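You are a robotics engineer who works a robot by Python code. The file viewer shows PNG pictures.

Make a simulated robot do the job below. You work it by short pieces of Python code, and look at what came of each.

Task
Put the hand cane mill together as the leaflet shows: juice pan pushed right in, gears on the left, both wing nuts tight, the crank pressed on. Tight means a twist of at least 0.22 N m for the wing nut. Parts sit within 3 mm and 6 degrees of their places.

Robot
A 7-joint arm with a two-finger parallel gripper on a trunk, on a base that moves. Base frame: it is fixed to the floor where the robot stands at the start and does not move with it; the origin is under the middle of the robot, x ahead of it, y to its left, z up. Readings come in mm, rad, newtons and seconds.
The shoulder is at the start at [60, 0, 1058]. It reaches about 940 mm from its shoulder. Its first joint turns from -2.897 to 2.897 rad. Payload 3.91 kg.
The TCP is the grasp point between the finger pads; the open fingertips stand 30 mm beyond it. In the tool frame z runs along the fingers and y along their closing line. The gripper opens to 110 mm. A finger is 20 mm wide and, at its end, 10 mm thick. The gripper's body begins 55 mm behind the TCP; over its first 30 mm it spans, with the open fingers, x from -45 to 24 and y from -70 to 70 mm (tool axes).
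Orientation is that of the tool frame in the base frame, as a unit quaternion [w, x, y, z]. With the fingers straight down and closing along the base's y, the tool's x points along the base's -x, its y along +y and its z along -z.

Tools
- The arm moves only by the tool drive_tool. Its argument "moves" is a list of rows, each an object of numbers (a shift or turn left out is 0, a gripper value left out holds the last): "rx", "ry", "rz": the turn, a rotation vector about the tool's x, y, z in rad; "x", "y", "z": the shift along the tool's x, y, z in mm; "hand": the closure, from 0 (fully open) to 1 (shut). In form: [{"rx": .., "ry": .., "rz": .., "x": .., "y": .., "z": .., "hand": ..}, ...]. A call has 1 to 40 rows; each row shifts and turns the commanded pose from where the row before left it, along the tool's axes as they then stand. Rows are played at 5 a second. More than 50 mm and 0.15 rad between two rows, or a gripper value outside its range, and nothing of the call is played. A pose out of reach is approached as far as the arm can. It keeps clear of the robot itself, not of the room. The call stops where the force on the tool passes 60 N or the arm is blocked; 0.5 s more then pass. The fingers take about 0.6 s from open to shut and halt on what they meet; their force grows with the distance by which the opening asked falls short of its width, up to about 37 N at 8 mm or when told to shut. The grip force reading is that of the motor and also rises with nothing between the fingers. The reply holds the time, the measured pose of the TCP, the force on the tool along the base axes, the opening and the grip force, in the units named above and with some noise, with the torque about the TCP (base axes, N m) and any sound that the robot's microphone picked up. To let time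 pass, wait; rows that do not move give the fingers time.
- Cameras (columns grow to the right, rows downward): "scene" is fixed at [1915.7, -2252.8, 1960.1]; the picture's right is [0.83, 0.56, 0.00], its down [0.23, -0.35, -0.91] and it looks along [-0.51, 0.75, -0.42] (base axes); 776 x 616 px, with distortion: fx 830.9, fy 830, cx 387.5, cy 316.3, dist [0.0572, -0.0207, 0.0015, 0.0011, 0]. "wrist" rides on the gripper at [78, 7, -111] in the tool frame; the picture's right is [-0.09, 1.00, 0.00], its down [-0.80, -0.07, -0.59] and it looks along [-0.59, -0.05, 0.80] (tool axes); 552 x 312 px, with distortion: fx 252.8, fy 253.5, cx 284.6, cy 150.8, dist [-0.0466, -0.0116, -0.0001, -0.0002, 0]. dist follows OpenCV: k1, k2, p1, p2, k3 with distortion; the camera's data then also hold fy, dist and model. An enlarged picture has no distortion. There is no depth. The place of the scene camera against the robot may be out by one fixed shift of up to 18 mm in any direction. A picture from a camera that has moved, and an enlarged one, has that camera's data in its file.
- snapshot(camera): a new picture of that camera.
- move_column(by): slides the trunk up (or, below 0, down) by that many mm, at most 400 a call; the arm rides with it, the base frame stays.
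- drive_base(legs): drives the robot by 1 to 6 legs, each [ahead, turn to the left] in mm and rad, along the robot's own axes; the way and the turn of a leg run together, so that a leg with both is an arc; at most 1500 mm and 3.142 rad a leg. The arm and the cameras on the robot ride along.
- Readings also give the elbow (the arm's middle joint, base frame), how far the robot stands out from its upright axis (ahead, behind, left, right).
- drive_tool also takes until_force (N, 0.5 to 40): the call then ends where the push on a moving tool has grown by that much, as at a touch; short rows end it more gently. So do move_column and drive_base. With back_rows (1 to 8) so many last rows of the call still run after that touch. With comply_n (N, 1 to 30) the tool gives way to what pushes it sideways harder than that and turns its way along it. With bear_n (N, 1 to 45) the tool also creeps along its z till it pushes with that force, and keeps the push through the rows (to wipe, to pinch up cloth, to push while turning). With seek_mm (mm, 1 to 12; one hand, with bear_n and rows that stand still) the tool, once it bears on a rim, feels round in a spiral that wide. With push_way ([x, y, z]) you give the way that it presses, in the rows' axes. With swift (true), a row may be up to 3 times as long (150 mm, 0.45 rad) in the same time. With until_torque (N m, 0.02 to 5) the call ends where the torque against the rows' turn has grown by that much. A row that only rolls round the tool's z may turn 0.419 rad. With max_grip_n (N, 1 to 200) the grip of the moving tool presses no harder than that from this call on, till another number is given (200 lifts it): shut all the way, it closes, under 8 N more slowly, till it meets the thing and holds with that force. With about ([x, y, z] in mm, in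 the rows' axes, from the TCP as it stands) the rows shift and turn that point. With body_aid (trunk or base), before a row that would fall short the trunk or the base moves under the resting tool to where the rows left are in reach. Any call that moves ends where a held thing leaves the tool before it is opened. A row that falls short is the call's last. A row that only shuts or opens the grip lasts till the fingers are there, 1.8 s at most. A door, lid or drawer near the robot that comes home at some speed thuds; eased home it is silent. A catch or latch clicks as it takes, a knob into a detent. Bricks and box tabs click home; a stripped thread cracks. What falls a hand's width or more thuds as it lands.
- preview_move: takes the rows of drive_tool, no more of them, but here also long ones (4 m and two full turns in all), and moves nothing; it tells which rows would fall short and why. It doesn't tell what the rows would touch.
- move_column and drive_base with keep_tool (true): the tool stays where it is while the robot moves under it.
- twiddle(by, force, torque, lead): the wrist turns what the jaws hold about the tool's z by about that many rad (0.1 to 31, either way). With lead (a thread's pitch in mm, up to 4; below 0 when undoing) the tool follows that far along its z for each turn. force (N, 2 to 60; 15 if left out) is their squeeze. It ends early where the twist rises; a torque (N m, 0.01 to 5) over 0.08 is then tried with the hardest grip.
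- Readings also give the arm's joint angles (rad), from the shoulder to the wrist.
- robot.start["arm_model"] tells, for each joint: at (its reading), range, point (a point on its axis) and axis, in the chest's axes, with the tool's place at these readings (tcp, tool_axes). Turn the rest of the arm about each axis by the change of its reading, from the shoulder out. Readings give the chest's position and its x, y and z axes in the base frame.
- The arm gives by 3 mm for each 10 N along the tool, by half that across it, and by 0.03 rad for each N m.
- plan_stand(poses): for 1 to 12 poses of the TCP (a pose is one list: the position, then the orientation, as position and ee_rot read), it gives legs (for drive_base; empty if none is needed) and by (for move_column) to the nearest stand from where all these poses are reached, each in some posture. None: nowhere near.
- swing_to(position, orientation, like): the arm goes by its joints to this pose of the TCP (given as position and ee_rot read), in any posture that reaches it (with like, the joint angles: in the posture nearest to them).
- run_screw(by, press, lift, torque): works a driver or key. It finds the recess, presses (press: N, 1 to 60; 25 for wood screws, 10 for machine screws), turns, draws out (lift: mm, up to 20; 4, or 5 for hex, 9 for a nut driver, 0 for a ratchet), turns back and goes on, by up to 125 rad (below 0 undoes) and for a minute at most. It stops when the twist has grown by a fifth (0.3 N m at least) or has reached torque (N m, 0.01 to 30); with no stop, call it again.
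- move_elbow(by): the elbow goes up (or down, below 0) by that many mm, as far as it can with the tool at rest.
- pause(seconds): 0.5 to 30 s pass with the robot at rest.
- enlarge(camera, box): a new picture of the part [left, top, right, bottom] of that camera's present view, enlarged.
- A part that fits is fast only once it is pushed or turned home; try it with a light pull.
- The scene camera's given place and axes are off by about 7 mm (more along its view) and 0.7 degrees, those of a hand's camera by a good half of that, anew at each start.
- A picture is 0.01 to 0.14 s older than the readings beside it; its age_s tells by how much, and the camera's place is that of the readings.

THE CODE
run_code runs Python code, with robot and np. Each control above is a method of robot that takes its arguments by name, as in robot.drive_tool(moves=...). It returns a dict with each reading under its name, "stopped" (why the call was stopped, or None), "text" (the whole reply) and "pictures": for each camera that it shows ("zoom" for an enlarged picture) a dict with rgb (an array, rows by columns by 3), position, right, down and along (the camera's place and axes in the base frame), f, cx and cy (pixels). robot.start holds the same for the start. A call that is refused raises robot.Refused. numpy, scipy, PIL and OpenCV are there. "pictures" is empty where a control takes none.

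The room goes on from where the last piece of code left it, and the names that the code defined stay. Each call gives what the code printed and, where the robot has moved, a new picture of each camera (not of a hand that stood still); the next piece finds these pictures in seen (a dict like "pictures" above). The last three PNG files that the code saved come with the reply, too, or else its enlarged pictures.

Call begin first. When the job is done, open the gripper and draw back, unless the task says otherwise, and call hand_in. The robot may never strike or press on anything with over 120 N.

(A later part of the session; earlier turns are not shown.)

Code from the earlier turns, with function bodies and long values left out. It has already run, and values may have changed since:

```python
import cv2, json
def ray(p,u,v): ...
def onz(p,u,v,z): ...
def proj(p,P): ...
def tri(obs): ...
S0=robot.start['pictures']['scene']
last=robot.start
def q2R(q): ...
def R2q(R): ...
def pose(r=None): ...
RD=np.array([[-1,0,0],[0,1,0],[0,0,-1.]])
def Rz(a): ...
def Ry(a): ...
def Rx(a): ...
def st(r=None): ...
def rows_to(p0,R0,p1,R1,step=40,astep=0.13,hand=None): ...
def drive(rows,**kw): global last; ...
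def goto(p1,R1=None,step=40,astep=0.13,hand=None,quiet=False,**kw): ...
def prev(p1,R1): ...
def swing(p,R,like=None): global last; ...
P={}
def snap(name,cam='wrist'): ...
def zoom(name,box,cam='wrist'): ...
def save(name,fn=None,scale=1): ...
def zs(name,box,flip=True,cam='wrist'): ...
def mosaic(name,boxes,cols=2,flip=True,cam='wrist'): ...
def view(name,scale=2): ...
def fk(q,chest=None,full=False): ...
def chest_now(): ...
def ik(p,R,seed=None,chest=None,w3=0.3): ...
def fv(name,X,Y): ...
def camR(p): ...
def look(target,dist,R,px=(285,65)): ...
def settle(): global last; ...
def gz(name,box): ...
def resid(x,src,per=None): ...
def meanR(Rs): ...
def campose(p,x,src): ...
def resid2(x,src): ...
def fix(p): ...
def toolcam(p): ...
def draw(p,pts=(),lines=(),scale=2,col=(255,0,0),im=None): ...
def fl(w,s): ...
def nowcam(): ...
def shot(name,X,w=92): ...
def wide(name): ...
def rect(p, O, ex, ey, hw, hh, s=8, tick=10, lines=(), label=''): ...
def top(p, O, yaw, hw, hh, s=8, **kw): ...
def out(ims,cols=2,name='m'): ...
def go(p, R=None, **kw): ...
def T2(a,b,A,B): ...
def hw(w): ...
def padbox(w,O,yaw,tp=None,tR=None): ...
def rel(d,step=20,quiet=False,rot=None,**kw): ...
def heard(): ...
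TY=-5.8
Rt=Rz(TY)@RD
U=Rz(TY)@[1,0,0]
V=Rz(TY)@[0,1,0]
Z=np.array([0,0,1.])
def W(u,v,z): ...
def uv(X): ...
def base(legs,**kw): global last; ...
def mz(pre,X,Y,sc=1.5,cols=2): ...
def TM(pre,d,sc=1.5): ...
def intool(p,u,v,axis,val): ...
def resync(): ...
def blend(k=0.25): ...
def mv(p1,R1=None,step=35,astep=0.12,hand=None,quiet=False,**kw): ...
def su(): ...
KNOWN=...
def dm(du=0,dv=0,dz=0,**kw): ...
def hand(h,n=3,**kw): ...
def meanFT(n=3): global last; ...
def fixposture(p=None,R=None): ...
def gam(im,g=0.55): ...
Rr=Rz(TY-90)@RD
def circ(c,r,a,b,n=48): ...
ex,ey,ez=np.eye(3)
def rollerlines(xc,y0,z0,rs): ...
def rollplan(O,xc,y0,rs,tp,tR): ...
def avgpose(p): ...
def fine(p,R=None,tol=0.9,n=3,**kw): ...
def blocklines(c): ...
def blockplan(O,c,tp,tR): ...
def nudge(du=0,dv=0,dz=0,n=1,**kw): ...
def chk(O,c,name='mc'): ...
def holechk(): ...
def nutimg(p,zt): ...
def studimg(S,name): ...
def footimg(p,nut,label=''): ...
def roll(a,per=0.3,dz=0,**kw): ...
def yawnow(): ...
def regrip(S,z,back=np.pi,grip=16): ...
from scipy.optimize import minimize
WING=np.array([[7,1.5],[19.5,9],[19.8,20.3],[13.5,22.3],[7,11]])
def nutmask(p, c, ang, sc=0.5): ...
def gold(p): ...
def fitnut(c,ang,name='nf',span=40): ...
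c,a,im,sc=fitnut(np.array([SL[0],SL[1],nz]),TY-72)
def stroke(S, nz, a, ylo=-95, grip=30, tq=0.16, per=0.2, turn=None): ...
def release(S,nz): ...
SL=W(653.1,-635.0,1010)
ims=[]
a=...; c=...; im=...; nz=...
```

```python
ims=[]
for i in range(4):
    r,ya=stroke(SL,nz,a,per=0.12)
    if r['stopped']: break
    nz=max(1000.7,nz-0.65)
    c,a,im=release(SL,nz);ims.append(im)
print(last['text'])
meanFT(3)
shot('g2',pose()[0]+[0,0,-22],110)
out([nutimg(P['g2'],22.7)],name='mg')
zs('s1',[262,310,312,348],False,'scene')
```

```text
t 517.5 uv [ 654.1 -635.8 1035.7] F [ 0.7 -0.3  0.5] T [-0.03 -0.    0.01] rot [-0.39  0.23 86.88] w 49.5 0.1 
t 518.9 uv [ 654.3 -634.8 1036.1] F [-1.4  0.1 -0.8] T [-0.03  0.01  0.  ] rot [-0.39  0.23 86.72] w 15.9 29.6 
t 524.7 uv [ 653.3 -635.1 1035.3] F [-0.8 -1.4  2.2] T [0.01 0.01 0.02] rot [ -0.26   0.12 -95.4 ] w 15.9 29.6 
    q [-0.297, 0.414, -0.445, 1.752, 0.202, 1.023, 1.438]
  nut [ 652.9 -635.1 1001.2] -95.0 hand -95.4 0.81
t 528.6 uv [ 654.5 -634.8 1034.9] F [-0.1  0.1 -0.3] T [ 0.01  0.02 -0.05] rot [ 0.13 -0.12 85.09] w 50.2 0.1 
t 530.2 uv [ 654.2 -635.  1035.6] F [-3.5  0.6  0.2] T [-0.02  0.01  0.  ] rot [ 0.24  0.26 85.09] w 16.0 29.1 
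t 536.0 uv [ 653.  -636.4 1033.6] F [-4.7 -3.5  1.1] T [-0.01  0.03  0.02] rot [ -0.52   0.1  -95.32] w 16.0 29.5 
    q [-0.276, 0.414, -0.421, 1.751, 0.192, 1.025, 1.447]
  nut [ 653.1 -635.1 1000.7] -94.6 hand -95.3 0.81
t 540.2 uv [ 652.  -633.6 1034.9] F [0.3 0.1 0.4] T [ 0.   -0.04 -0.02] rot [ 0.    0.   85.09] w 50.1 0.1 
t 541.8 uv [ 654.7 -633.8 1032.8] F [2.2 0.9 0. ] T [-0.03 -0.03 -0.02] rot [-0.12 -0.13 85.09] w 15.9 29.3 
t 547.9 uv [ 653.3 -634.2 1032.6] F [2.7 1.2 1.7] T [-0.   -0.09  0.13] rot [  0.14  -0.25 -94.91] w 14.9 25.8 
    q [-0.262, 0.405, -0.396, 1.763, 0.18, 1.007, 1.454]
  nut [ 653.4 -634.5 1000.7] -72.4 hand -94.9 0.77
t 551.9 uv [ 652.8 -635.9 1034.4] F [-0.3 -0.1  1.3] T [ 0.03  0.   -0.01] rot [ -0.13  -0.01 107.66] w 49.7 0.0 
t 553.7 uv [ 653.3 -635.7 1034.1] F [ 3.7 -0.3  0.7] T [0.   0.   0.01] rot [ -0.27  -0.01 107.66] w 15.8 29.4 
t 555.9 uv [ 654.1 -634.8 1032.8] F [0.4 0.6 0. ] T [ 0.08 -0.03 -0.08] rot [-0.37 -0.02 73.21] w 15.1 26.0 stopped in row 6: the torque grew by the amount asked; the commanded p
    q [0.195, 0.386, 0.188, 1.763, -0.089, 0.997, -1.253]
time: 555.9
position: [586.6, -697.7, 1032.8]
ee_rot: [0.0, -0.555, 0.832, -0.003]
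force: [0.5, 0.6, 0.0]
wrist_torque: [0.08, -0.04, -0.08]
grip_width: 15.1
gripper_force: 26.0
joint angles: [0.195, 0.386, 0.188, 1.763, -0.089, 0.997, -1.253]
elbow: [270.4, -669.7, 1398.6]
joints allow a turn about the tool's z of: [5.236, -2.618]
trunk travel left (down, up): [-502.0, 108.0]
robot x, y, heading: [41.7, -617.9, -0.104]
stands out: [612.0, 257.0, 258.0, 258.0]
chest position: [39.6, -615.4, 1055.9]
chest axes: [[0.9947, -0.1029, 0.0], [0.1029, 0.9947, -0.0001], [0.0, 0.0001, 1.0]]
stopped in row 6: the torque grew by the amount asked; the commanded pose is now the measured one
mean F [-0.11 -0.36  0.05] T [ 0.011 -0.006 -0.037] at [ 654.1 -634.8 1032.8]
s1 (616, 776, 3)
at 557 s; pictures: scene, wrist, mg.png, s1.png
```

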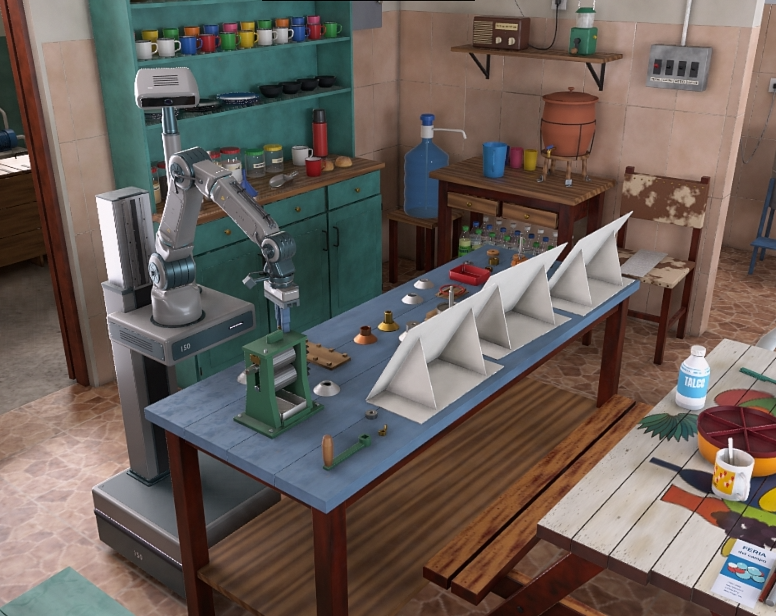

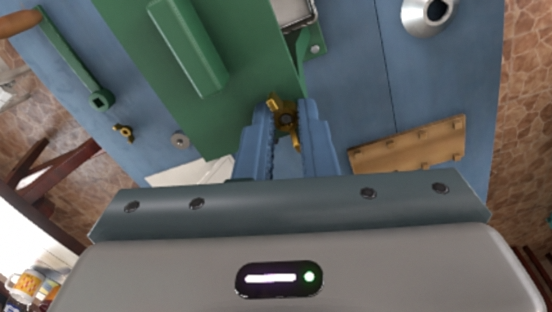

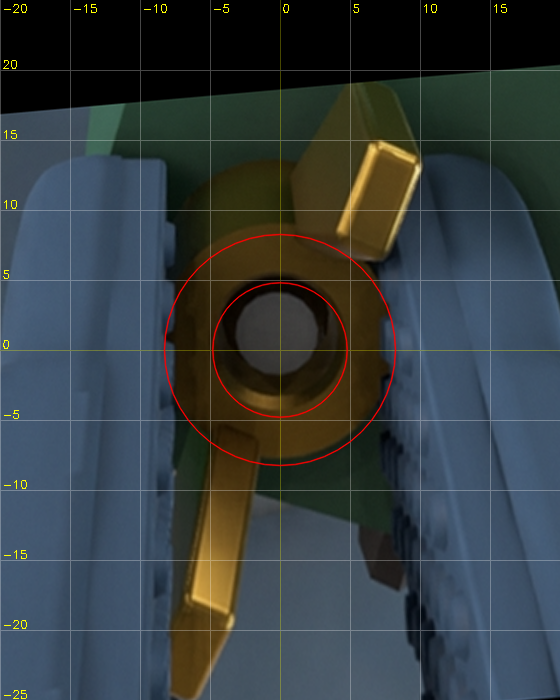

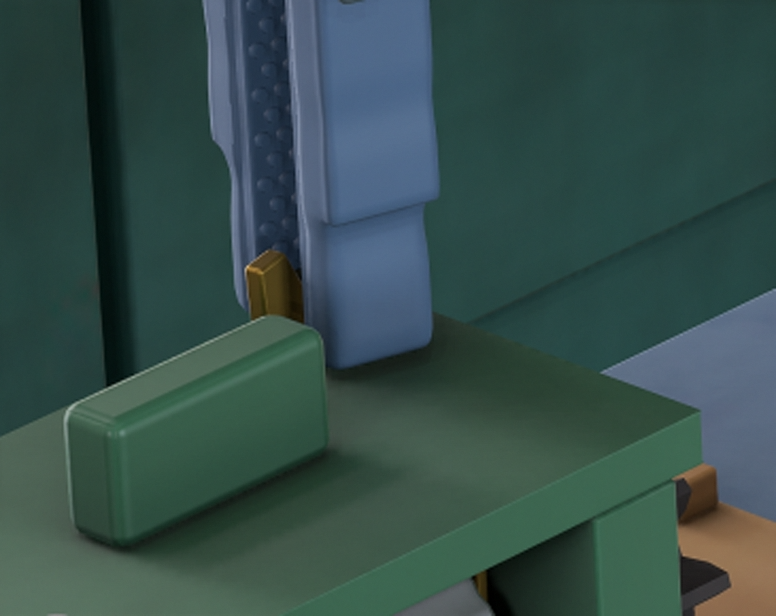

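```python
def tz(n=3):
    global last
    T=[last['wrist_torque'][2]]
    for i in range(n):
        last=robot.pause(seconds=0.5);T.append(last['wrist_torque'][2])
    return float(np.mean(T)),T
def tighten(goal=0.34,n=16,st_=0.04):
    drive([dict(hand=1),dict(x=0)],max_grip_n=200);su()
    for i in range(n):
        drive([dict(rz=st_)]);t,T=tz(2)
        print(i,'yaw',round(yawnow(),1),'Tz',round(t,3),T,'w',last['grip_width'],'F',last['force'],[l for l in last['text'].split('\n') if l.split(':')[0] not in KNOWN])
        if t>=goal: break
    return t
tighten()
shot('g2',pose()[0]+[0,0,-22],110)
out([nutimg(P['g2'],22.7)],name='mg')
```

```text
t 557.9 uv [ 654.1 -634.8 1032.8] F [-0.2 -1.4 -0.2] T [ 0.01  0.01 -0.05] rot [-0.37 -0.02 73.21] w 15.0 25.9 
0 yaw 71.5 Tz 0.117 [0.14, 0.11, 0.1] w 15.1 F [-0.3, 0.0, 0.2] []
1 yaw 69.1 Tz 0.1 [0.18, 0.07, 0.05] w 15.1 F [-0.5, 0.4, 0.2] []
2 yaw 66.7 Tz 0.09 [0.14, 0.05, 0.08] w 15.1 F [2.6, 1.1, 1.2] []
3 yaw 64.5 Tz 0.107 [0.21, 0.08, 0.03] w 15.1 F [0.6, -0.2, 0.5] []
4 yaw 62.3 Tz 0.133 [0.2, 0.09, 0.11] w 15.1 F [2.3, 1.4, 0.1] []
5 yaw 59.8 Tz 0.127 [0.2, 0.11, 0.07] w 15.1 F [3.5, 1.2, 0.5] []
6 yaw 57.5 Tz 0.113 [0.19, 0.1, 0.05] w 15.2 F [-0.4, 0.5, 0.7] []
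7 yaw 55.6 Tz 0.14 [0.21, 0.11, 0.1] w 15.2 F [2.3, 1.3, 0.2] []
8 yaw 53.3 Tz 0.143 [0.24, 0.11, 0.08] w 15.2 F [3.1, 1.6, 0.5] []
9 yaw 51.0 Tz 0.143 [0.24, 0.12, 0.07] w 15.2 F [2.4, -2.1, 0.5] []
10 yaw 48.5 Tz 0.157 [0.23, 0.12, 0.12] w 15.2 F [0.8, -0.8, 1.1] []
11 yaw 46.3 Tz 0.19 [0.27, 0.2, 0.1] w 15.2 F [-0.8, -0.6, 0.2] []
12 yaw 43.7 Tz 0.153 [0.24, 0.11, 0.11] w 15.2 F [3.5, -1.9, -0.2] []
13 yaw 41.7 Tz 0.153 [0.2, 0.16, 0.1] w 15.2 F [0.7, -0.6, 0.0] []
14 yaw 39.0 Tz 0.17 [0.26, 0.13, 0.12] w 15.2 F [0.7, -1.2, 3.0] []
15 yaw 37.2 Tz 0.177 [0.28, 0.16, 0.09] w 15.2 F [1.0, -1.0, 0.3] []
at 581 s; pictures: scene, wrist, mg.png
```

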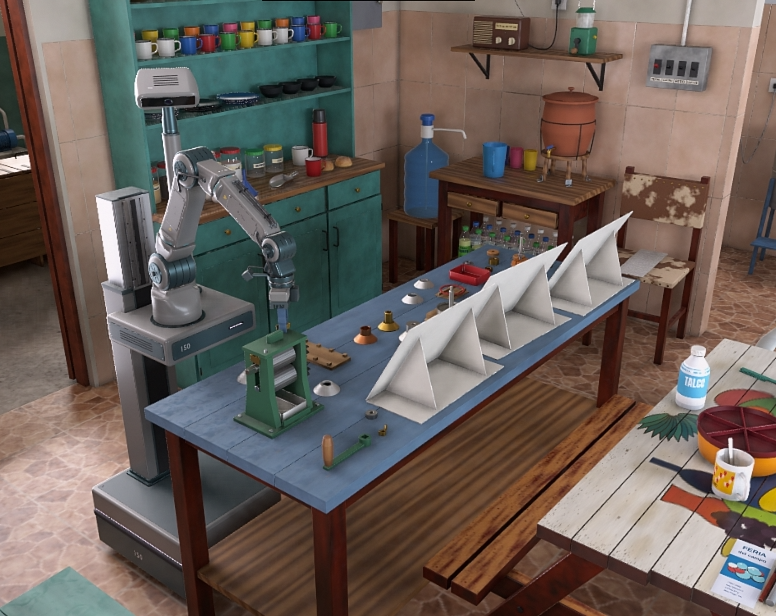

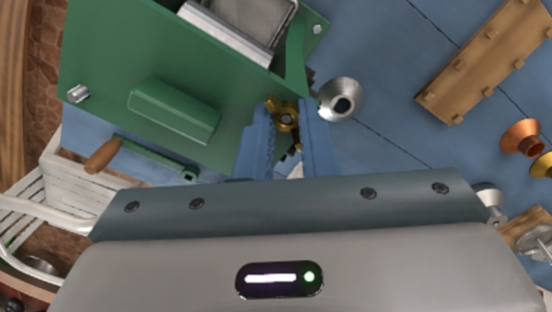

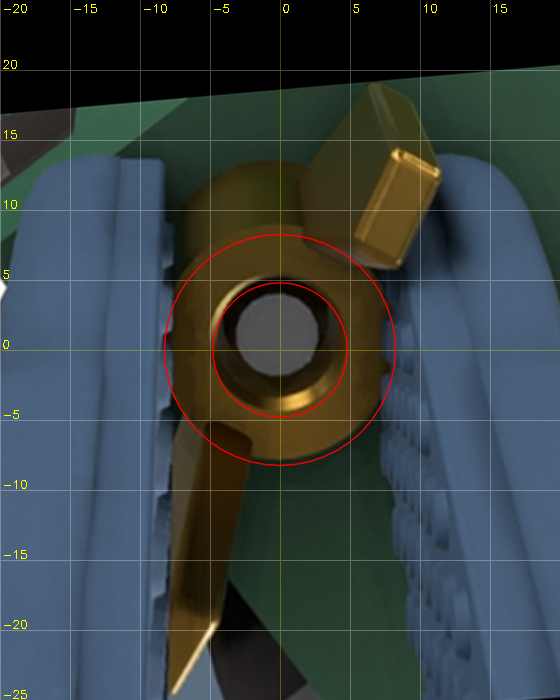

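```python
su()
def tighten2(goal=0.35,n=12,st_=0.05):
    Ts=[]
    for i in range(n):
        drive([dict(rz=st_)]);t=last['wrist_torque'][2];Ts.append(t)
        print(i,'yaw',round(yawnow(),1),'Tz',t,'w',last['grip_width'],last['gripper_force'],'F',last['force'],[l for l in last['text'].split('\n') if l.split(':')[0] not in KNOWN])
        if len(Ts)>2 and np.mean(Ts[-3:])>=goal or t>goal+0.1: break
    return Ts
tighten2(n=10)
shot('g2',pose()[0]+[0,0,-22],110)
out([nutimg(P['g2'],22.7)],name='mg')
```

```text
t 581.2 uv [ 654.4 -635.  1032.8] F [ 1.1 -0.9  0.3] T [0.05 0.01 0.09] rot [-0.58 -0.03 37.23] w 15.2 26.2 
0 yaw 34.7 Tz 0.2 w 15.3 26.9 F [2.0, 0.2, 1.0] []
1 yaw 31.6 Tz 0.28 w 15.3 27.0 F [-0.5, 0.4, 0.7] []
2 yaw 29.0 Tz 0.32 w 15.3 27.0 F [1.3, -0.7, 0.7] []
3 yaw 25.9 Tz 0.3 w 15.2 26.6 F [3.6, -1.0, 0.3] []
4 yaw 23.3 Tz 0.32 w 15.2 27.3 F [1.6, -2.6, -0.3] []
5 yaw 20.2 Tz 0.25 w 15.2 27.0 F [1.9, -2.9, 0.6] []
6 yaw 17.7 Tz 0.33 w 15.2 26.6 F [1.7, -2.6, 0.5] []
7 yaw 14.7 Tz 0.28 w 15.2 27.2 F [3.5, -0.9, 0.3] []
8 yaw 11.8 Tz 0.39 w 15.3 26.6 F [1.8, -1.3, 0.8] []
9 yaw 9.4 Tz 0.39 w 15.3 27.0 F [1.7, -2.7, 1.1] []
at 586 s; pictures: scene, wrist, mg.png
```

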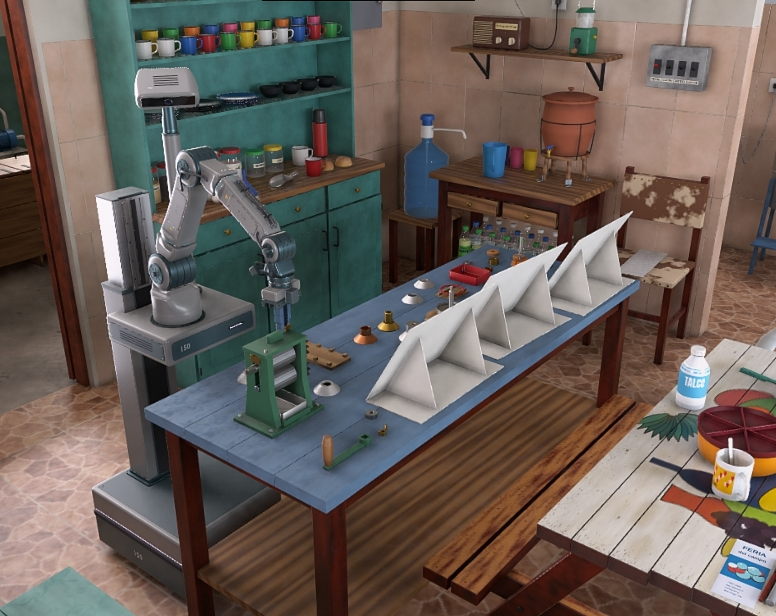

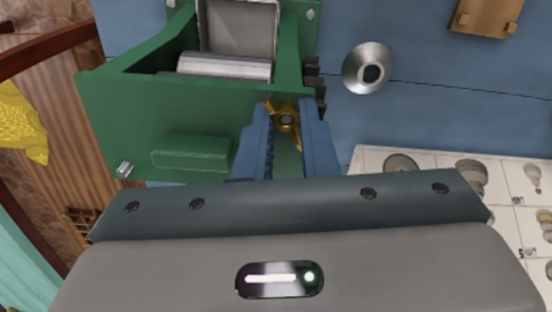

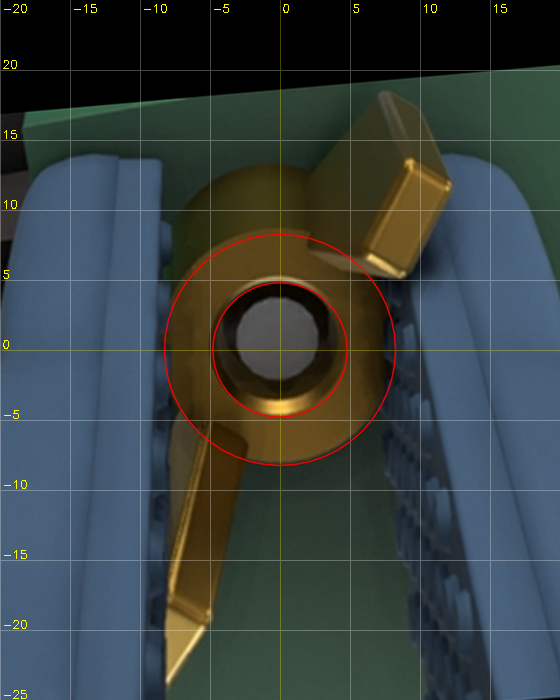

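```python
drive([dict(hand=hw(46)),dict(x=0)]);resync();su()
c,a,im,sc=fitnut(np.array([SL[0],SL[1],1000.7]),TY+yawnow()+25);print(uv(c),a-TY);NUTL=a-TY
dm(0,0,80)
R=Rz(TY-90)@Ry(-5)@RD
mv(W(560,-850,1200),R,hand=0);print(last['joint angles'])
wide('e0')
R=Rz(TY-135)@Ry(-5)@RD
mv(W(450,-900,1250),R);print(last['joint angles'])
wide('e1')
R=Rz(TY-55)@Ry(-15)@RD
mv(W(600,-850,1200),R);print(last['joint angles'])
wide('e2')
out([cv2.resize(P[k]['rgb'],None,fx=2,fy=2,interpolation=cv2.INTER_CUBIC) for k in ('e0','e1','e2')],1,name='ma')
```

```text
t 586.6 uv [ 652.5 -633.6 1033.2] F [-0.3 -0.2 -0.2] T [0.   0.   0.01] rot [-0.45 -0.14  8.09] w 46.4 0.1 
[ 652.525 -634.05  1000.7  ] 37.875976340887
t 587.7 uv [ 654.5 -634.7 1113.2] F [ 0.5 -0.   0.5] T [ 0.05 -0.   -0.01] rot [-0.45 -0.14  8.09] w 46.4 0.2 
t 591.1 uv [ 560.3 -852.9 1200.4] F [ 0.4  0.  -0.5] T [-0.01 -0.    0.01] rot [ -3.75  -4.02 -90.06] w 110.1 0.1 
[0.175, 0.195, -0.405, 1.555, 0.005, 1.358, 1.0]
t 593.0 uv [ 447.4 -902.1 1249.3] F [ 0.3 -0.2 -0.2] T [0.01 0.   0.  ] rot [  -5.71   -2.63 -134.54] w 110.1 0.1 
[0.234, 0.056, -0.546, 1.574, -0.054, 1.517, 1.574]
t 595.8 uv [ 600.7 -850.5 1198.7] F [-1.3 -0.   0. ] T [-0.01  0.03  0.  ] rot [ -7.09 -13.51 -54.57] w 110.1 0.1 
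[0.166, 0.182, -0.333, 1.581, -0.063, 1.161, 0.487]
at 596 s; pictures: scene, wrist, ma.png
```

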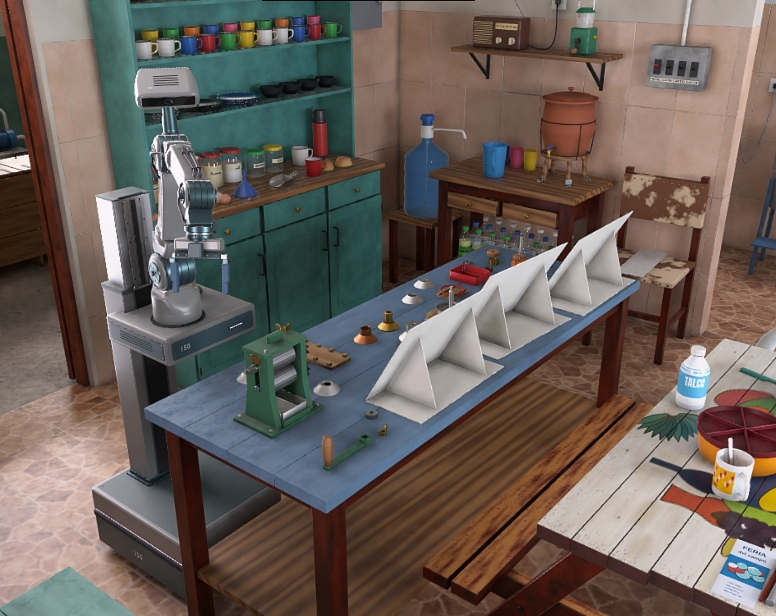

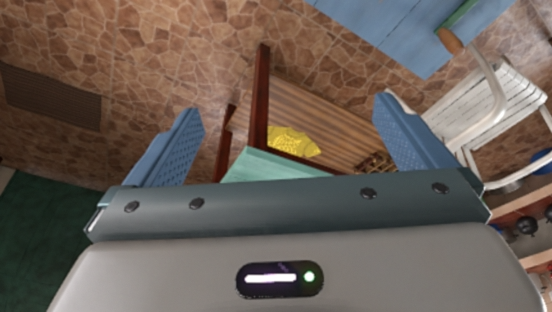

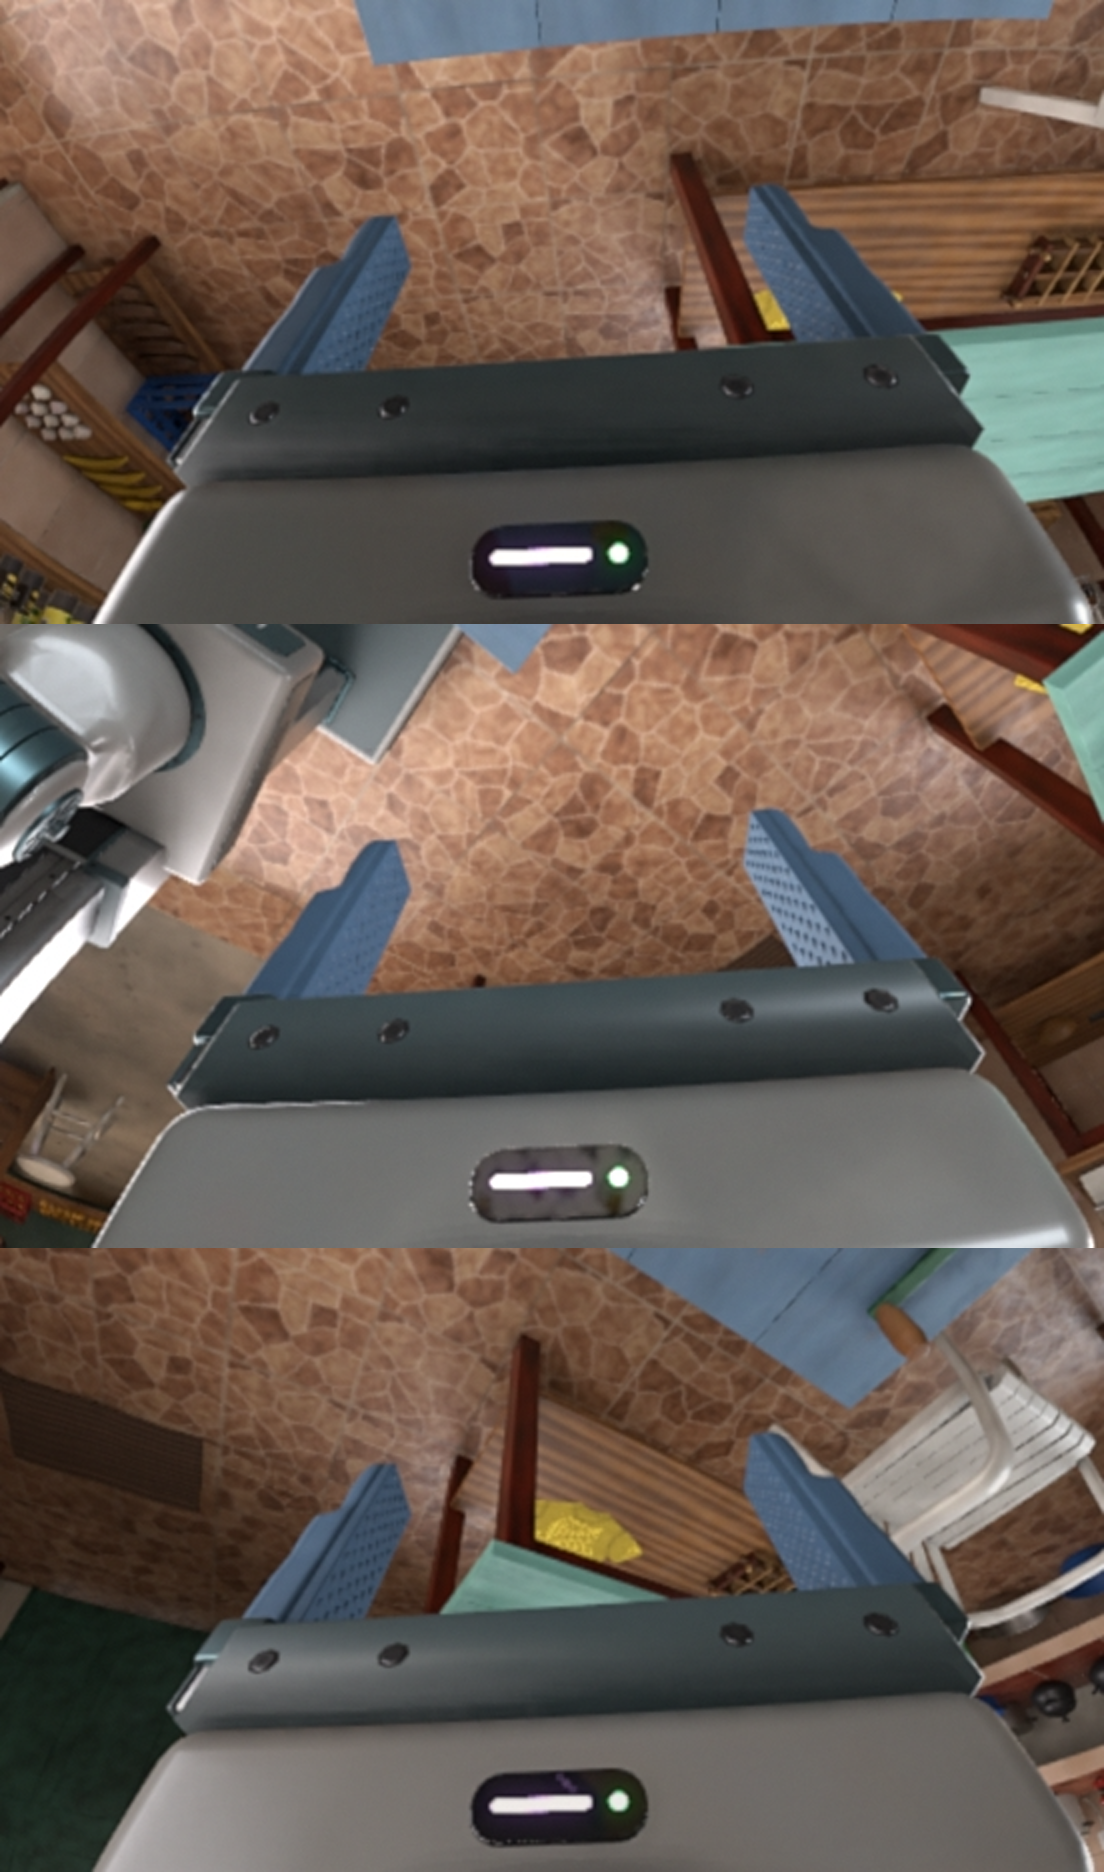

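```python
def fe(n,X,Y): return (P[n],(X-0.5)/2,((Y%624)-0.5)/2)
X,e=tri([fe('e1',1045,683),fe('e2',495,1541)]);print('green corner',uv(X),e)
print('green leg',uv(onz(*fe('e0',682,155),0)),uv(onz(*fe('e2',528,1338),0)),'edge',uv(onz(*fe('e0',1100,320),X[2])),uv(onz(*fe('e2',660,1600),X[2])))
print('chair leg',uv(onz(*fe('e0',981,95),0)),'blue corners',uv(onz(*fe('e0',376,65),780)),uv(onz(*fe('e0',1050,18),780)),uv(onz(*fe('e2',850,1408),780)))
print('other leg',uv(onz(*fe('e0',155,240),0)),'base corner',uv(onz(*fe('e1',375,762),215)))
print('legs of blue table from scene',uv(onz(S0,320,513,740)),uv(onz(S0,168,432,740)))
```

```text
green corner [  787.102 -1411.816   715.315] [1.029 1.029]
green leg [  834.238 -1407.414     0.   ] [  822.667 -1402.984     0.   ] edge [ 1462.97  -1421.317   715.315] [ 1163.899 -1422.89    715.315]
chair leg [ 1630.654 -1294.246     0.   ] blue corners [ 367.463 -898.529  780.   ] [1041.644 -899.837  780.   ] [1036.078 -897.935  780.   ]
other leg [ -815.431 -1521.62      0.   ] base corner [-147.57 -818.93  215.  ]
legs of blue table from scene [1017.092 -946.977  740.   ] [ 463.695 -958.516  740.   ]
at 596 s; pictures: none, as the robot has not moved
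```

```python
Rc=np.stack([Z,U,V],1);print(np.linalg.det(Rc))
def chestat(u,v,h,z=1057): return (W(u,v,z),Rz(TY+h))
def ik2(p,R,chest):
    seeds=[[a,0.5,0,1.6,b,1.0*s,c] for a in (0.5,) for b,s in ((0,1),(1.5,1),(-1.5,1),(0,-1),(1.5,-1),(-1.5,-1)) for c in (-2,0,2)]
    res=[]
    for s in seeds:
        q,e=ik(p,R,seed=s,chest=chest)
        if e<0.3 and not any(np.abs(q-r).max()<0.2 for r in res): res.append(q)
    return res
for stand in [(490,-1165,90),(470,-1300,90),(440,-1180,60)]:
    ch=chestat(*stand);print(stand)
    for n,p,R in [('nut2',W(964,-598,813),Rr),('hub',W(947,-655,818),Rr),('stud',W(711,-754,1035),Rt),('press0',W(682,-860,953),Rc),('press1',W(682,-808,953),Rc)]:
        print('  ',n,[q.round(2).tolist() for q in ik2(p,R,ch)])
```

```text
1.0
(490, -1165, 90)
   nut2 [[0.75, 1.22, -0.0, 0.86, 0.0, 1.07, 2.39], [0.64, 1.23, -0.27, 0.86, -2.85, -1.08, -0.88], [0.86, 1.23, 0.27, 0.86, 2.85, -1.08, -0.63]]
   hub [[0.72, 1.05, -0.13, 1.22, 0.15, 0.89, 2.26], [0.65, 1.06, -0.26, 1.22, -2.85, -0.9, -0.96], [0.93, 1.06, 0.26, 1.22, 2.85, -0.9, -0.62]]
   stud [[0.56, 0.2, -0.0, 2.02, -0.0, 0.92, 1.01], [-0.21, 0.3, -0.9, 2.02, -2.85, -0.95, -2.41], [1.34, 0.3, 0.9, 2.02, 2.85, -0.95, -1.86], [-0.37, 1.48, -2.02, 2.02, -1.86, -1.93, 2.99]]
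   press0 []
   press1 []
(470, -1300, 90)
   nut2 []
   hub []
   stud [[0.46, 0.5, -0.0, 1.56, -0.0, 1.08, 1.11], [0.1, 0.55, -0.51, 1.56, -2.85, -1.11, -2.25], [0.82, 0.55, 0.51, 1.56, 2.85, -1.11, -1.81]]
   press0 [[0.4, 0.85, -0.49, 2.53, -0.74, -1.95, -2.99], [0.88, 0.77, 0.0, 2.53, 2.26, 1.67, -0.12], [1.48, 0.91, 0.61, 2.53, -0.96, -1.27, 2.73], [1.0, 0.77, 0.12, 2.53, -0.91, -1.6, 2.97], [1.26, 0.82, 0.38, 2.53, -0.95, -1.44, 2.85]]
   press1 [[0.43, 0.8, -0.33, 2.43, -0.66, -1.77, -2.99], [1.01, 0.79, 0.27, 2.43, 2.34, 1.47, -0.18], [1.4, 0.95, 0.68, 2.43, -0.85, -1.21, 2.72], [0.75, 0.77, 0.0, 2.43, 2.39, 1.61, -0.03], [-0.44, 1.88, -1.35, 2.43, -2.73, 2.0, 1.68], [0.96, 0.78, 0.22, 2.43, -0.79, -1.5, 2.99]]
(440, -1180, 60)
   nut2 [[0.23, 1.38, -0.0, 0.51, -0.0, 1.25, 2.39], [0.16, 1.39, -0.28, 0.51, -2.85, -1.26, -0.82], [0.29, 1.39, 0.28, 0.51, 2.85, -1.26, -0.68]]
   hub [[0.26, 1.13, -0.0, 1.03, 0.0, 0.98, 2.35], [0.14, 1.14, -0.27, 1.03, -2.85, -1.0, -0.94], [0.39, 1.14, 0.27, 1.03, 2.85, -1.0, -0.64]]
   stud [[0.05, 0.27, -0.0, 1.92, -0.0, 0.95, 1.0], [-0.58, 0.35, -0.76, 1.92, -2.85, -0.98, -2.41], [0.68, 0.35, 0.76, 1.92, 2.85, -0.98, -1.88]]
   press0 []
   press1 []
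at 596 s; pictures: none, as the robot has not moved
```

```python
mv(W(450,-620,1200),Rt)
def bpose():
    b=last['robot x, y, heading'];p=uv(last['chest position']);h=np.array(last['chest axes'])[0];return p[0],p[1],(np.degrees(np.arctan2(h[1],h[0]))-TY+180)%360-180
def turn_to(h):
    d=(h-bpose()[2]+180)%360-180
    if abs(d)>0.7: base([[0,np.radians(d)]],until_force=20)
def drive_to(u,v):
    a,b,h=bpose();hd=np.degrees(np.arctan2(v-b,u-a));turn_to(hd)
    if abs((hd-bpose()[2]+180)%360-180)>1.5: turn_to(hd)
    base([[np.hypot(u-a,v-b),0]])
base([[-140,0]])
drive_to(-30,-1330)
print(bpose())
drive_to(390,-1330)
print(bpose())
resync()
```

```text
t 598.0 uv [ 449.4 -621.  1204.1] F [ 0.9  0.1 -0.4] T [0.02 0.01 0.  ] rot [0.   0.   0.18] w 110.1 0.1 
t 599.5 pos [244.5, -648.3, 1205.3] q [0.0, 0.05, 0.999, 0.0] F [-0.3, 0.4, -0.1] T [-0.01, 0.0, -0.02] w 110.1 gf 0.0 stop None
base [-102.7, -604.4, -0.097] [ -41.096 -611.684    0.   ] 0.24230938723101403 chest [ -38.065 -608.864 1057.   ]
t 612.2 pos [-143.6, -946.8, 1203.0] q [0.0, 0.739, 0.674, 0.001] F [0.1, -0.5, -0.3] T [-0.02, -0.01, 0.0] w 110.1 gf 0.1 stop None
base [-98.6, -602.3, -1.665] [ -37.229 -609.181    0.   ] -89.59747288928207 chest [ -37.757 -608.933 1057.   ]
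t 616.0 pos [-209.0, -1661.9, 1203.5] q [-0.001, 0.738, 0.675, 0.002] F [0.0, -0.4, -0.2] T [0.04, -0.03, -0.02] w 110.1 gf 0.0 stop None
base [-165.8, -1313.1, -1.662] [  -32.254 -1323.133     0.   ] -89.42558555074282 chest [  -32.211 -1325.541  1057.3  ]
(np.float64(-32.210638721412934), np.float64(-1325.54091779664), np.float64(-89.39235398860149))
t 628.3 pos [176.4, -1380.5, 1203.4] q [0.0, 0.077, 0.997, 0.0] F [0.9, -0.5, 0.3] T [-0.01, -0.05, 0.03] w 110.1 gf 0.0 stop None
base [-164.2, -1317.2, -0.155] [  -30.248 -1327.05      0.   ] -3.080845824527761 chest [  -32.19 -1325.74  1057.3 ]
t 629.2 pos [178.9, -1365.9, 1204.3] q [-0.001, 0.054, 0.999, 0.0] F [0.7, -0.1, 0.2] T [0.02, -0.03, 0.0] w 110.1 gf 0.1 stop None
base [-165.6, -1318.2, -0.112] [  -31.54  -1328.187     0.   ] -0.6171273054652202 chest [  -32.19 -1325.74  1057.3 ]
t 631.6 pos [593.9, -1404.8, 1204.2] q [-0.002, 0.048, 0.999, 0.0] F [0.3, -0.5, 0.0] T [0.02, 0.04, -0.01] w 110.1 gf 0.1 stop None
base [247.5, -1359.9, -0.095] [  383.659 -1327.927     0.   ] 0.35690094625717883 chest [  384.435 -1327.647  1058.   ]
(np.float64(384.43512728184027), np.float64(-1327.6470212039778), np.float64(0.296927062165679))
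at 632 s; pictures: scene, wrist
```

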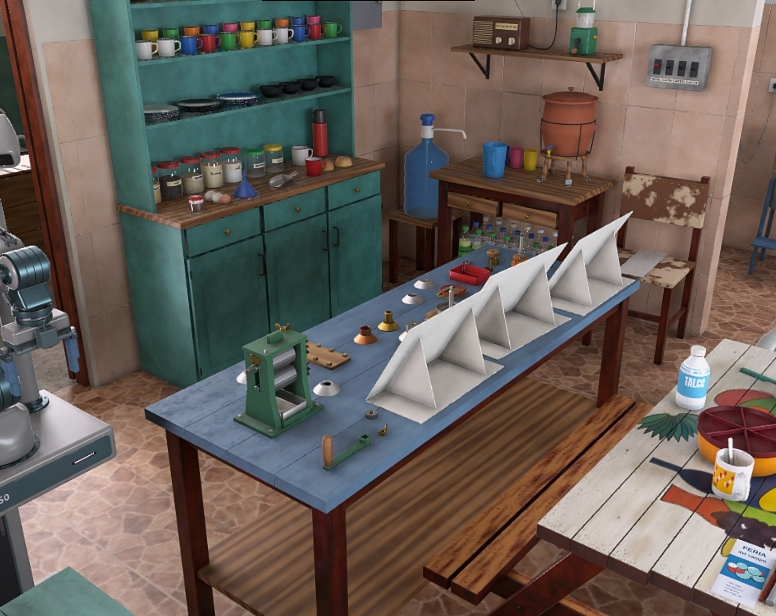

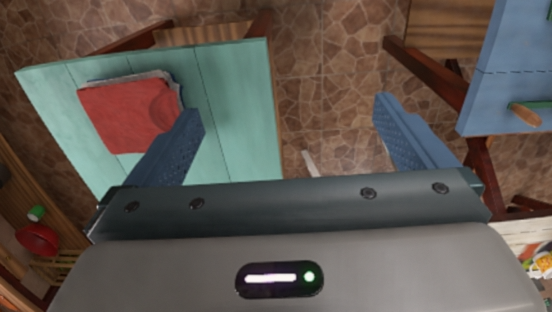

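```python
wide('w')
print('green corner',uv(onz(P['w'],266,38,715)),uv(onz(P['w'],14,72,715)),'green leg',uv(onz(P['w'],268,10,0)),'blue leg',uv(onz(P['w'],385,40,0)),'shelf',uv(onz(P['w'],408,20,200)))
turn_to(48);print(bpose())
base([[85,0]]);print(bpose())
h=bpose()[2]
base([[125,np.radians(90-h)]],until_force=20);print(bpose())
```

```text
green corner [  781.923 -1383.754   715.   ] [  785.313 -2051.066   715.   ] green leg [  808.815 -1421.687     0.   ] blue leg [ 984.638 -859.245    0.   ] shelf [ 861.672 -846.382  200.   ]
t 638.8 pos [506.9, -1128.8, 1203.6] q [-0.001, -0.371, 0.929, 0.0] F [0.8, 0.5, 0.2] T [0.01, -0.01, 0.05] w 110.1 gf 0.1 stop None
base [248.5, -1361.5, 0.759] [  384.816 -1329.418     0.   ] 49.28749665042948 chest [  383.342 -1328.763  1057.1  ]
(np.float64(383.34232672842865), np.float64(-1328.7631694694262), np.float64(49.288620739267856))
t 640.2 pos [568.8, -1068.9, 1203.0] q [-0.001, -0.371, 0.929, 0.0] F [-0.2, 0.1, 0.1] T [0.0, -0.01, -0.01] w 110.1 gf 0.1 stop None
base [307.3, -1305.1, 0.759] [  437.615 -1267.364     0.   ] 49.28749665042948 chest [  439.12  -1262.387  1058.3  ]
(np.float64(439.12010646772933), np.float64(-1262.386672971388), np.float64(49.280520618050815))
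t 646.4 pos [408.8, -845.9, 1203.7] q [-0.001, -0.671, 0.742, 0.0] F [-0.9, -0.6, -0.1] T [-0.05, 0.01, 0.0] w 110.1 gf 0.0 stop None
base [360.5, -1190.9, 1.474] [  479.002 -1148.373     0.   ] 90.25397900228334 chest [  481.577 -1147.005  1058.   ]
(np.float64(481.5774558348854), np.float64(-1147.005420227646), np.float64(90.17036123386754))
at 646 s; pictures: scene, wrist
```

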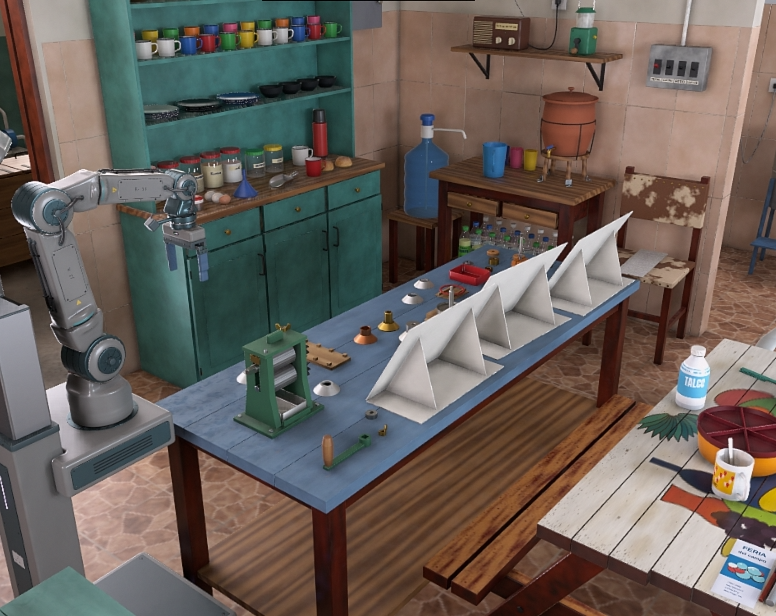

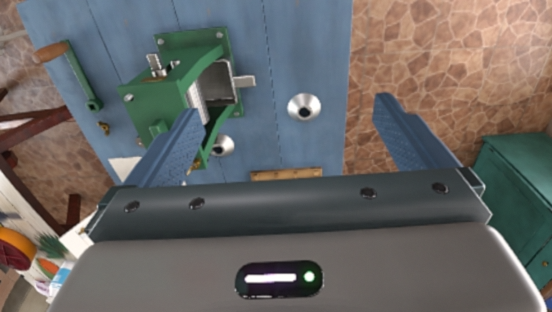

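```python
resync()
R90=Rz(TY+90)@RD
mv(W(760,-800,1130),R90,hand=hw(60))
mv(W(930,-690,1030),R90);print(last['joint angles'])
shot('k0',W(945,-660,795),200)
N2=W(963.8,-598,780.4)
mv(W(960,-606,930),Rz(TY+98)@RD);print(last['joint angles'],uv(last['elbow']))
c,a,im,sc=fitnut(N2,TY+100);print(uv(c),a-TY,sc)
out([top(P['k0'],W(945,-680,800),TY,110,50,6),im],1,name='mg')
```

```text
t 648.9 uv [ 758.3 -799.1 1130.6] F [-0.1 -0.2 -0.4] T [-0.01 -0.01  0.  ] rot [-0.01  0.25 90.12] w 59.8 0.1 
t 650.8 uv [ 930.1 -692.1 1031.5] F [-0.3 -0.2  0.1] T [ 0.01  0.01 -0.01] rot [-0.01  0.13 90.29] w 59.8 0.1 
[0.548, 0.703, -0.504, 1.309, 0.339, 1.215, -1.07]
t 652.1 uv [ 957.3 -607.5  931.8] F [-0.3 -0.9  0.7] T [ 0.07  0.01 -0.01] rot [-0.25 -0.27 97.74] w 59.8 0.1 
[0.59, 1.023, -0.436, 0.972, 0.391, 1.211, -1.105] [ 682.695 -815.384 1226.7  ]
[ 964.293 -597.18   780.4  ] 98.58362948564694 0.8179090773655134
at 652 s; pictures: scene, wrist, mg.png
```

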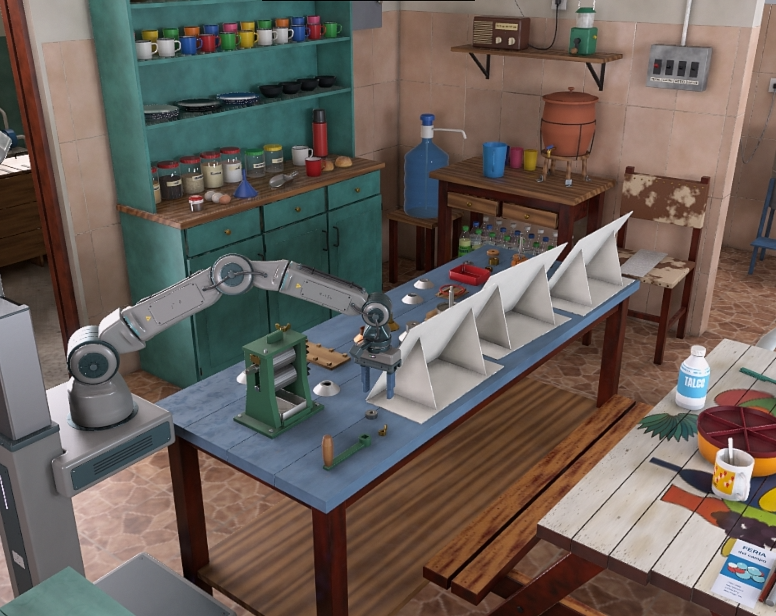

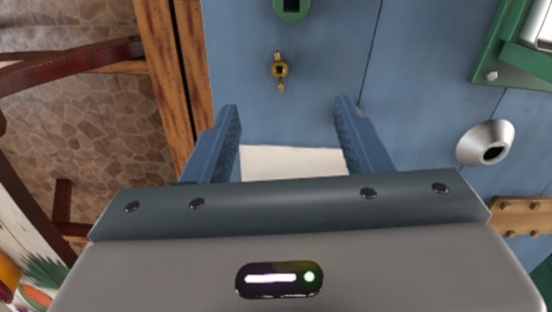

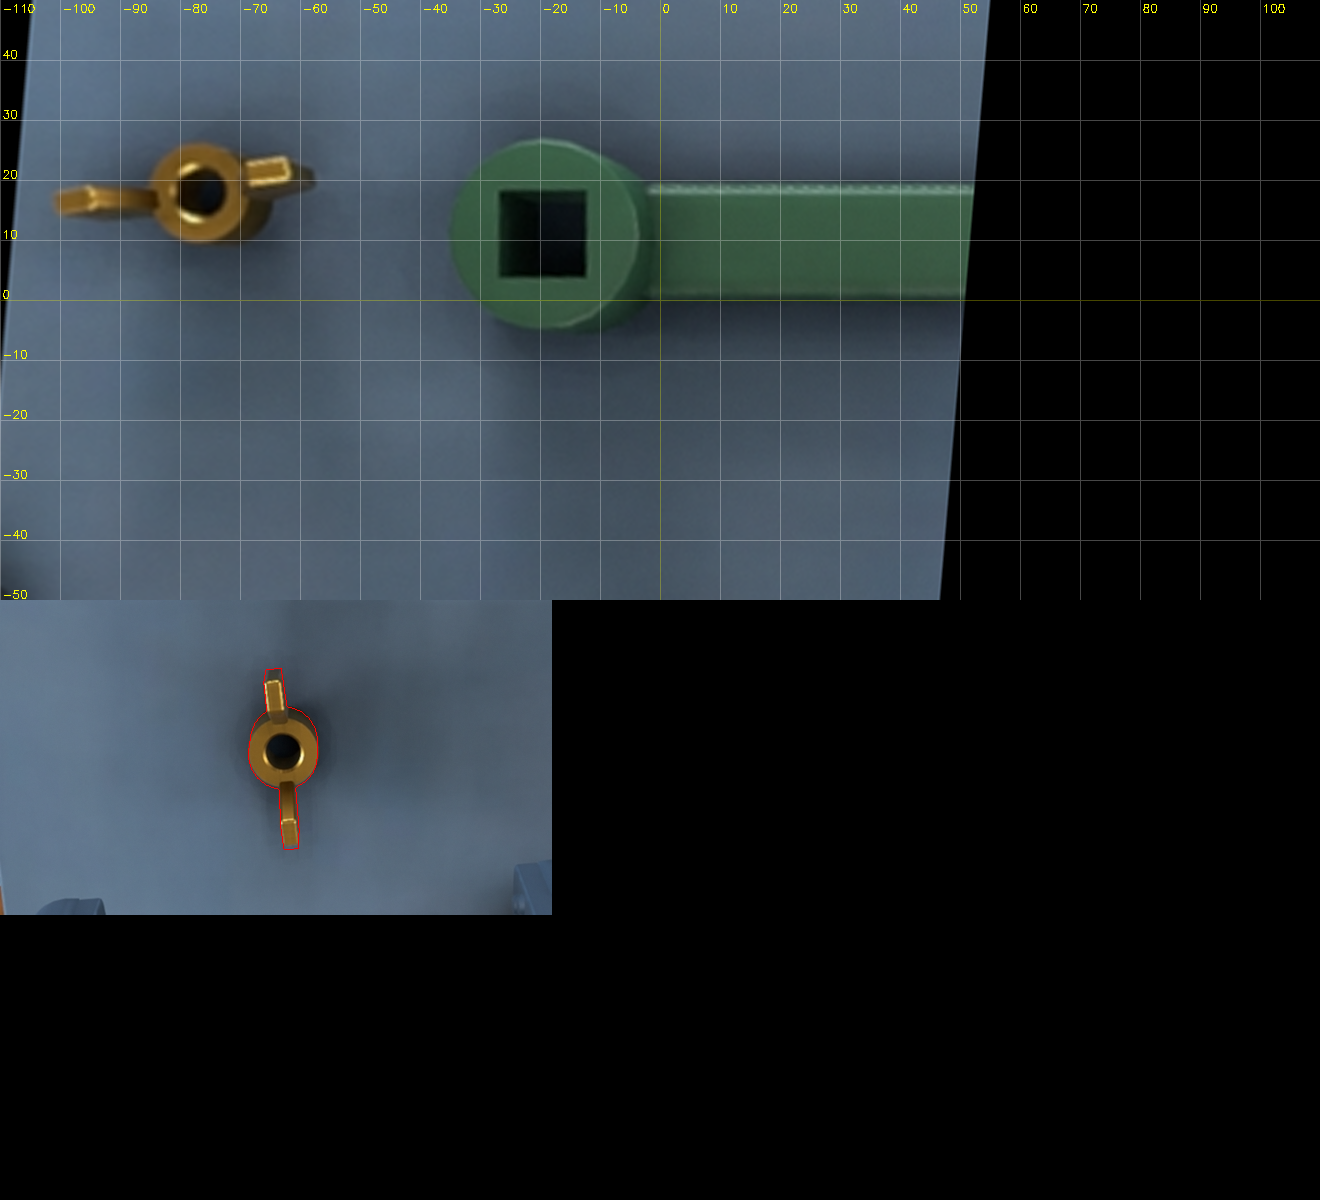

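```python
Rn2=Rz(a)@RD
mv(c+[0,0,68],Rn2,step=15,hand=hw(34),until_force=8);print(last['joint angles'],uv(last['elbow']))
c2,a2,im,sc=fitnut(c,a,span=8);print(uv(c2),a2-TY,sc)
if np.linalg.norm(c2-c)<4 and sc>0.6:
    G=(c+c2)/2;G[2]=813.5
    mv(G,Rn2,step=8,until_force=5);fine(G,Rn2,n=2,tol=1.0)
    shot('g0',c+11*Z,92)
    hand(1,4,max_grip_n=32)
    gzp=pose()[0][2]
    dm(0,0,40,step=10)
    shot('g1',pose()[0]+[0,0,-22],92)
    zt=gzp-791.5;print(zt)
    out([nutimg(P['g0'],zt),nutimg(P['g1'],zt),im],3,name='mg')
```

```text
t 655.8 uv [ 965.9 -596.8  848.8] F [-0.4  0.6  0.1] T [-0.01 -0.   -0.04] rot [-0.37 -0.41 98.39] w 33.8 0.0 
[0.614, 1.169, -0.398, 0.909, 0.403, 1.121, -1.103] [ 704.412 -799.608 1172.   ]
[ 965.088 -598.831  780.4  ] 98.58566614197863 0.8404514576757925
t 657.6 uv [ 966.  -598.1  813. ] F [ 1.5 -0.3  0.2] T [ 0.01 -0.01  0.02] rot [-0.26 -0.01 98.72] w 33.8 0.0 
t 658.6 uv [ 964.3 -597.6  814.1] F [-0.2 -0.5  0.6] T [0.01 0.   0.  ] rot [ 0.    0.   98.72] w 33.8 0.1 
t 660.2 uv [ 964.9 -597.4  813.1] F [-0.4  0.5  0.3] T [-0.03  0.02 -0.02] rot [-0.14  0.12 98.23] w 15.9 29.2 
t 661.4 uv [ 964.1 -599.1  851.4] F [0.1 0.3 0.4] T [-0.    0.01  0.  ] rot [-0.13 -0.01 98.23] w 15.9 29.9 
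21.600000000000023
at 661 s; pictures: scene, wrist, mg.png
```

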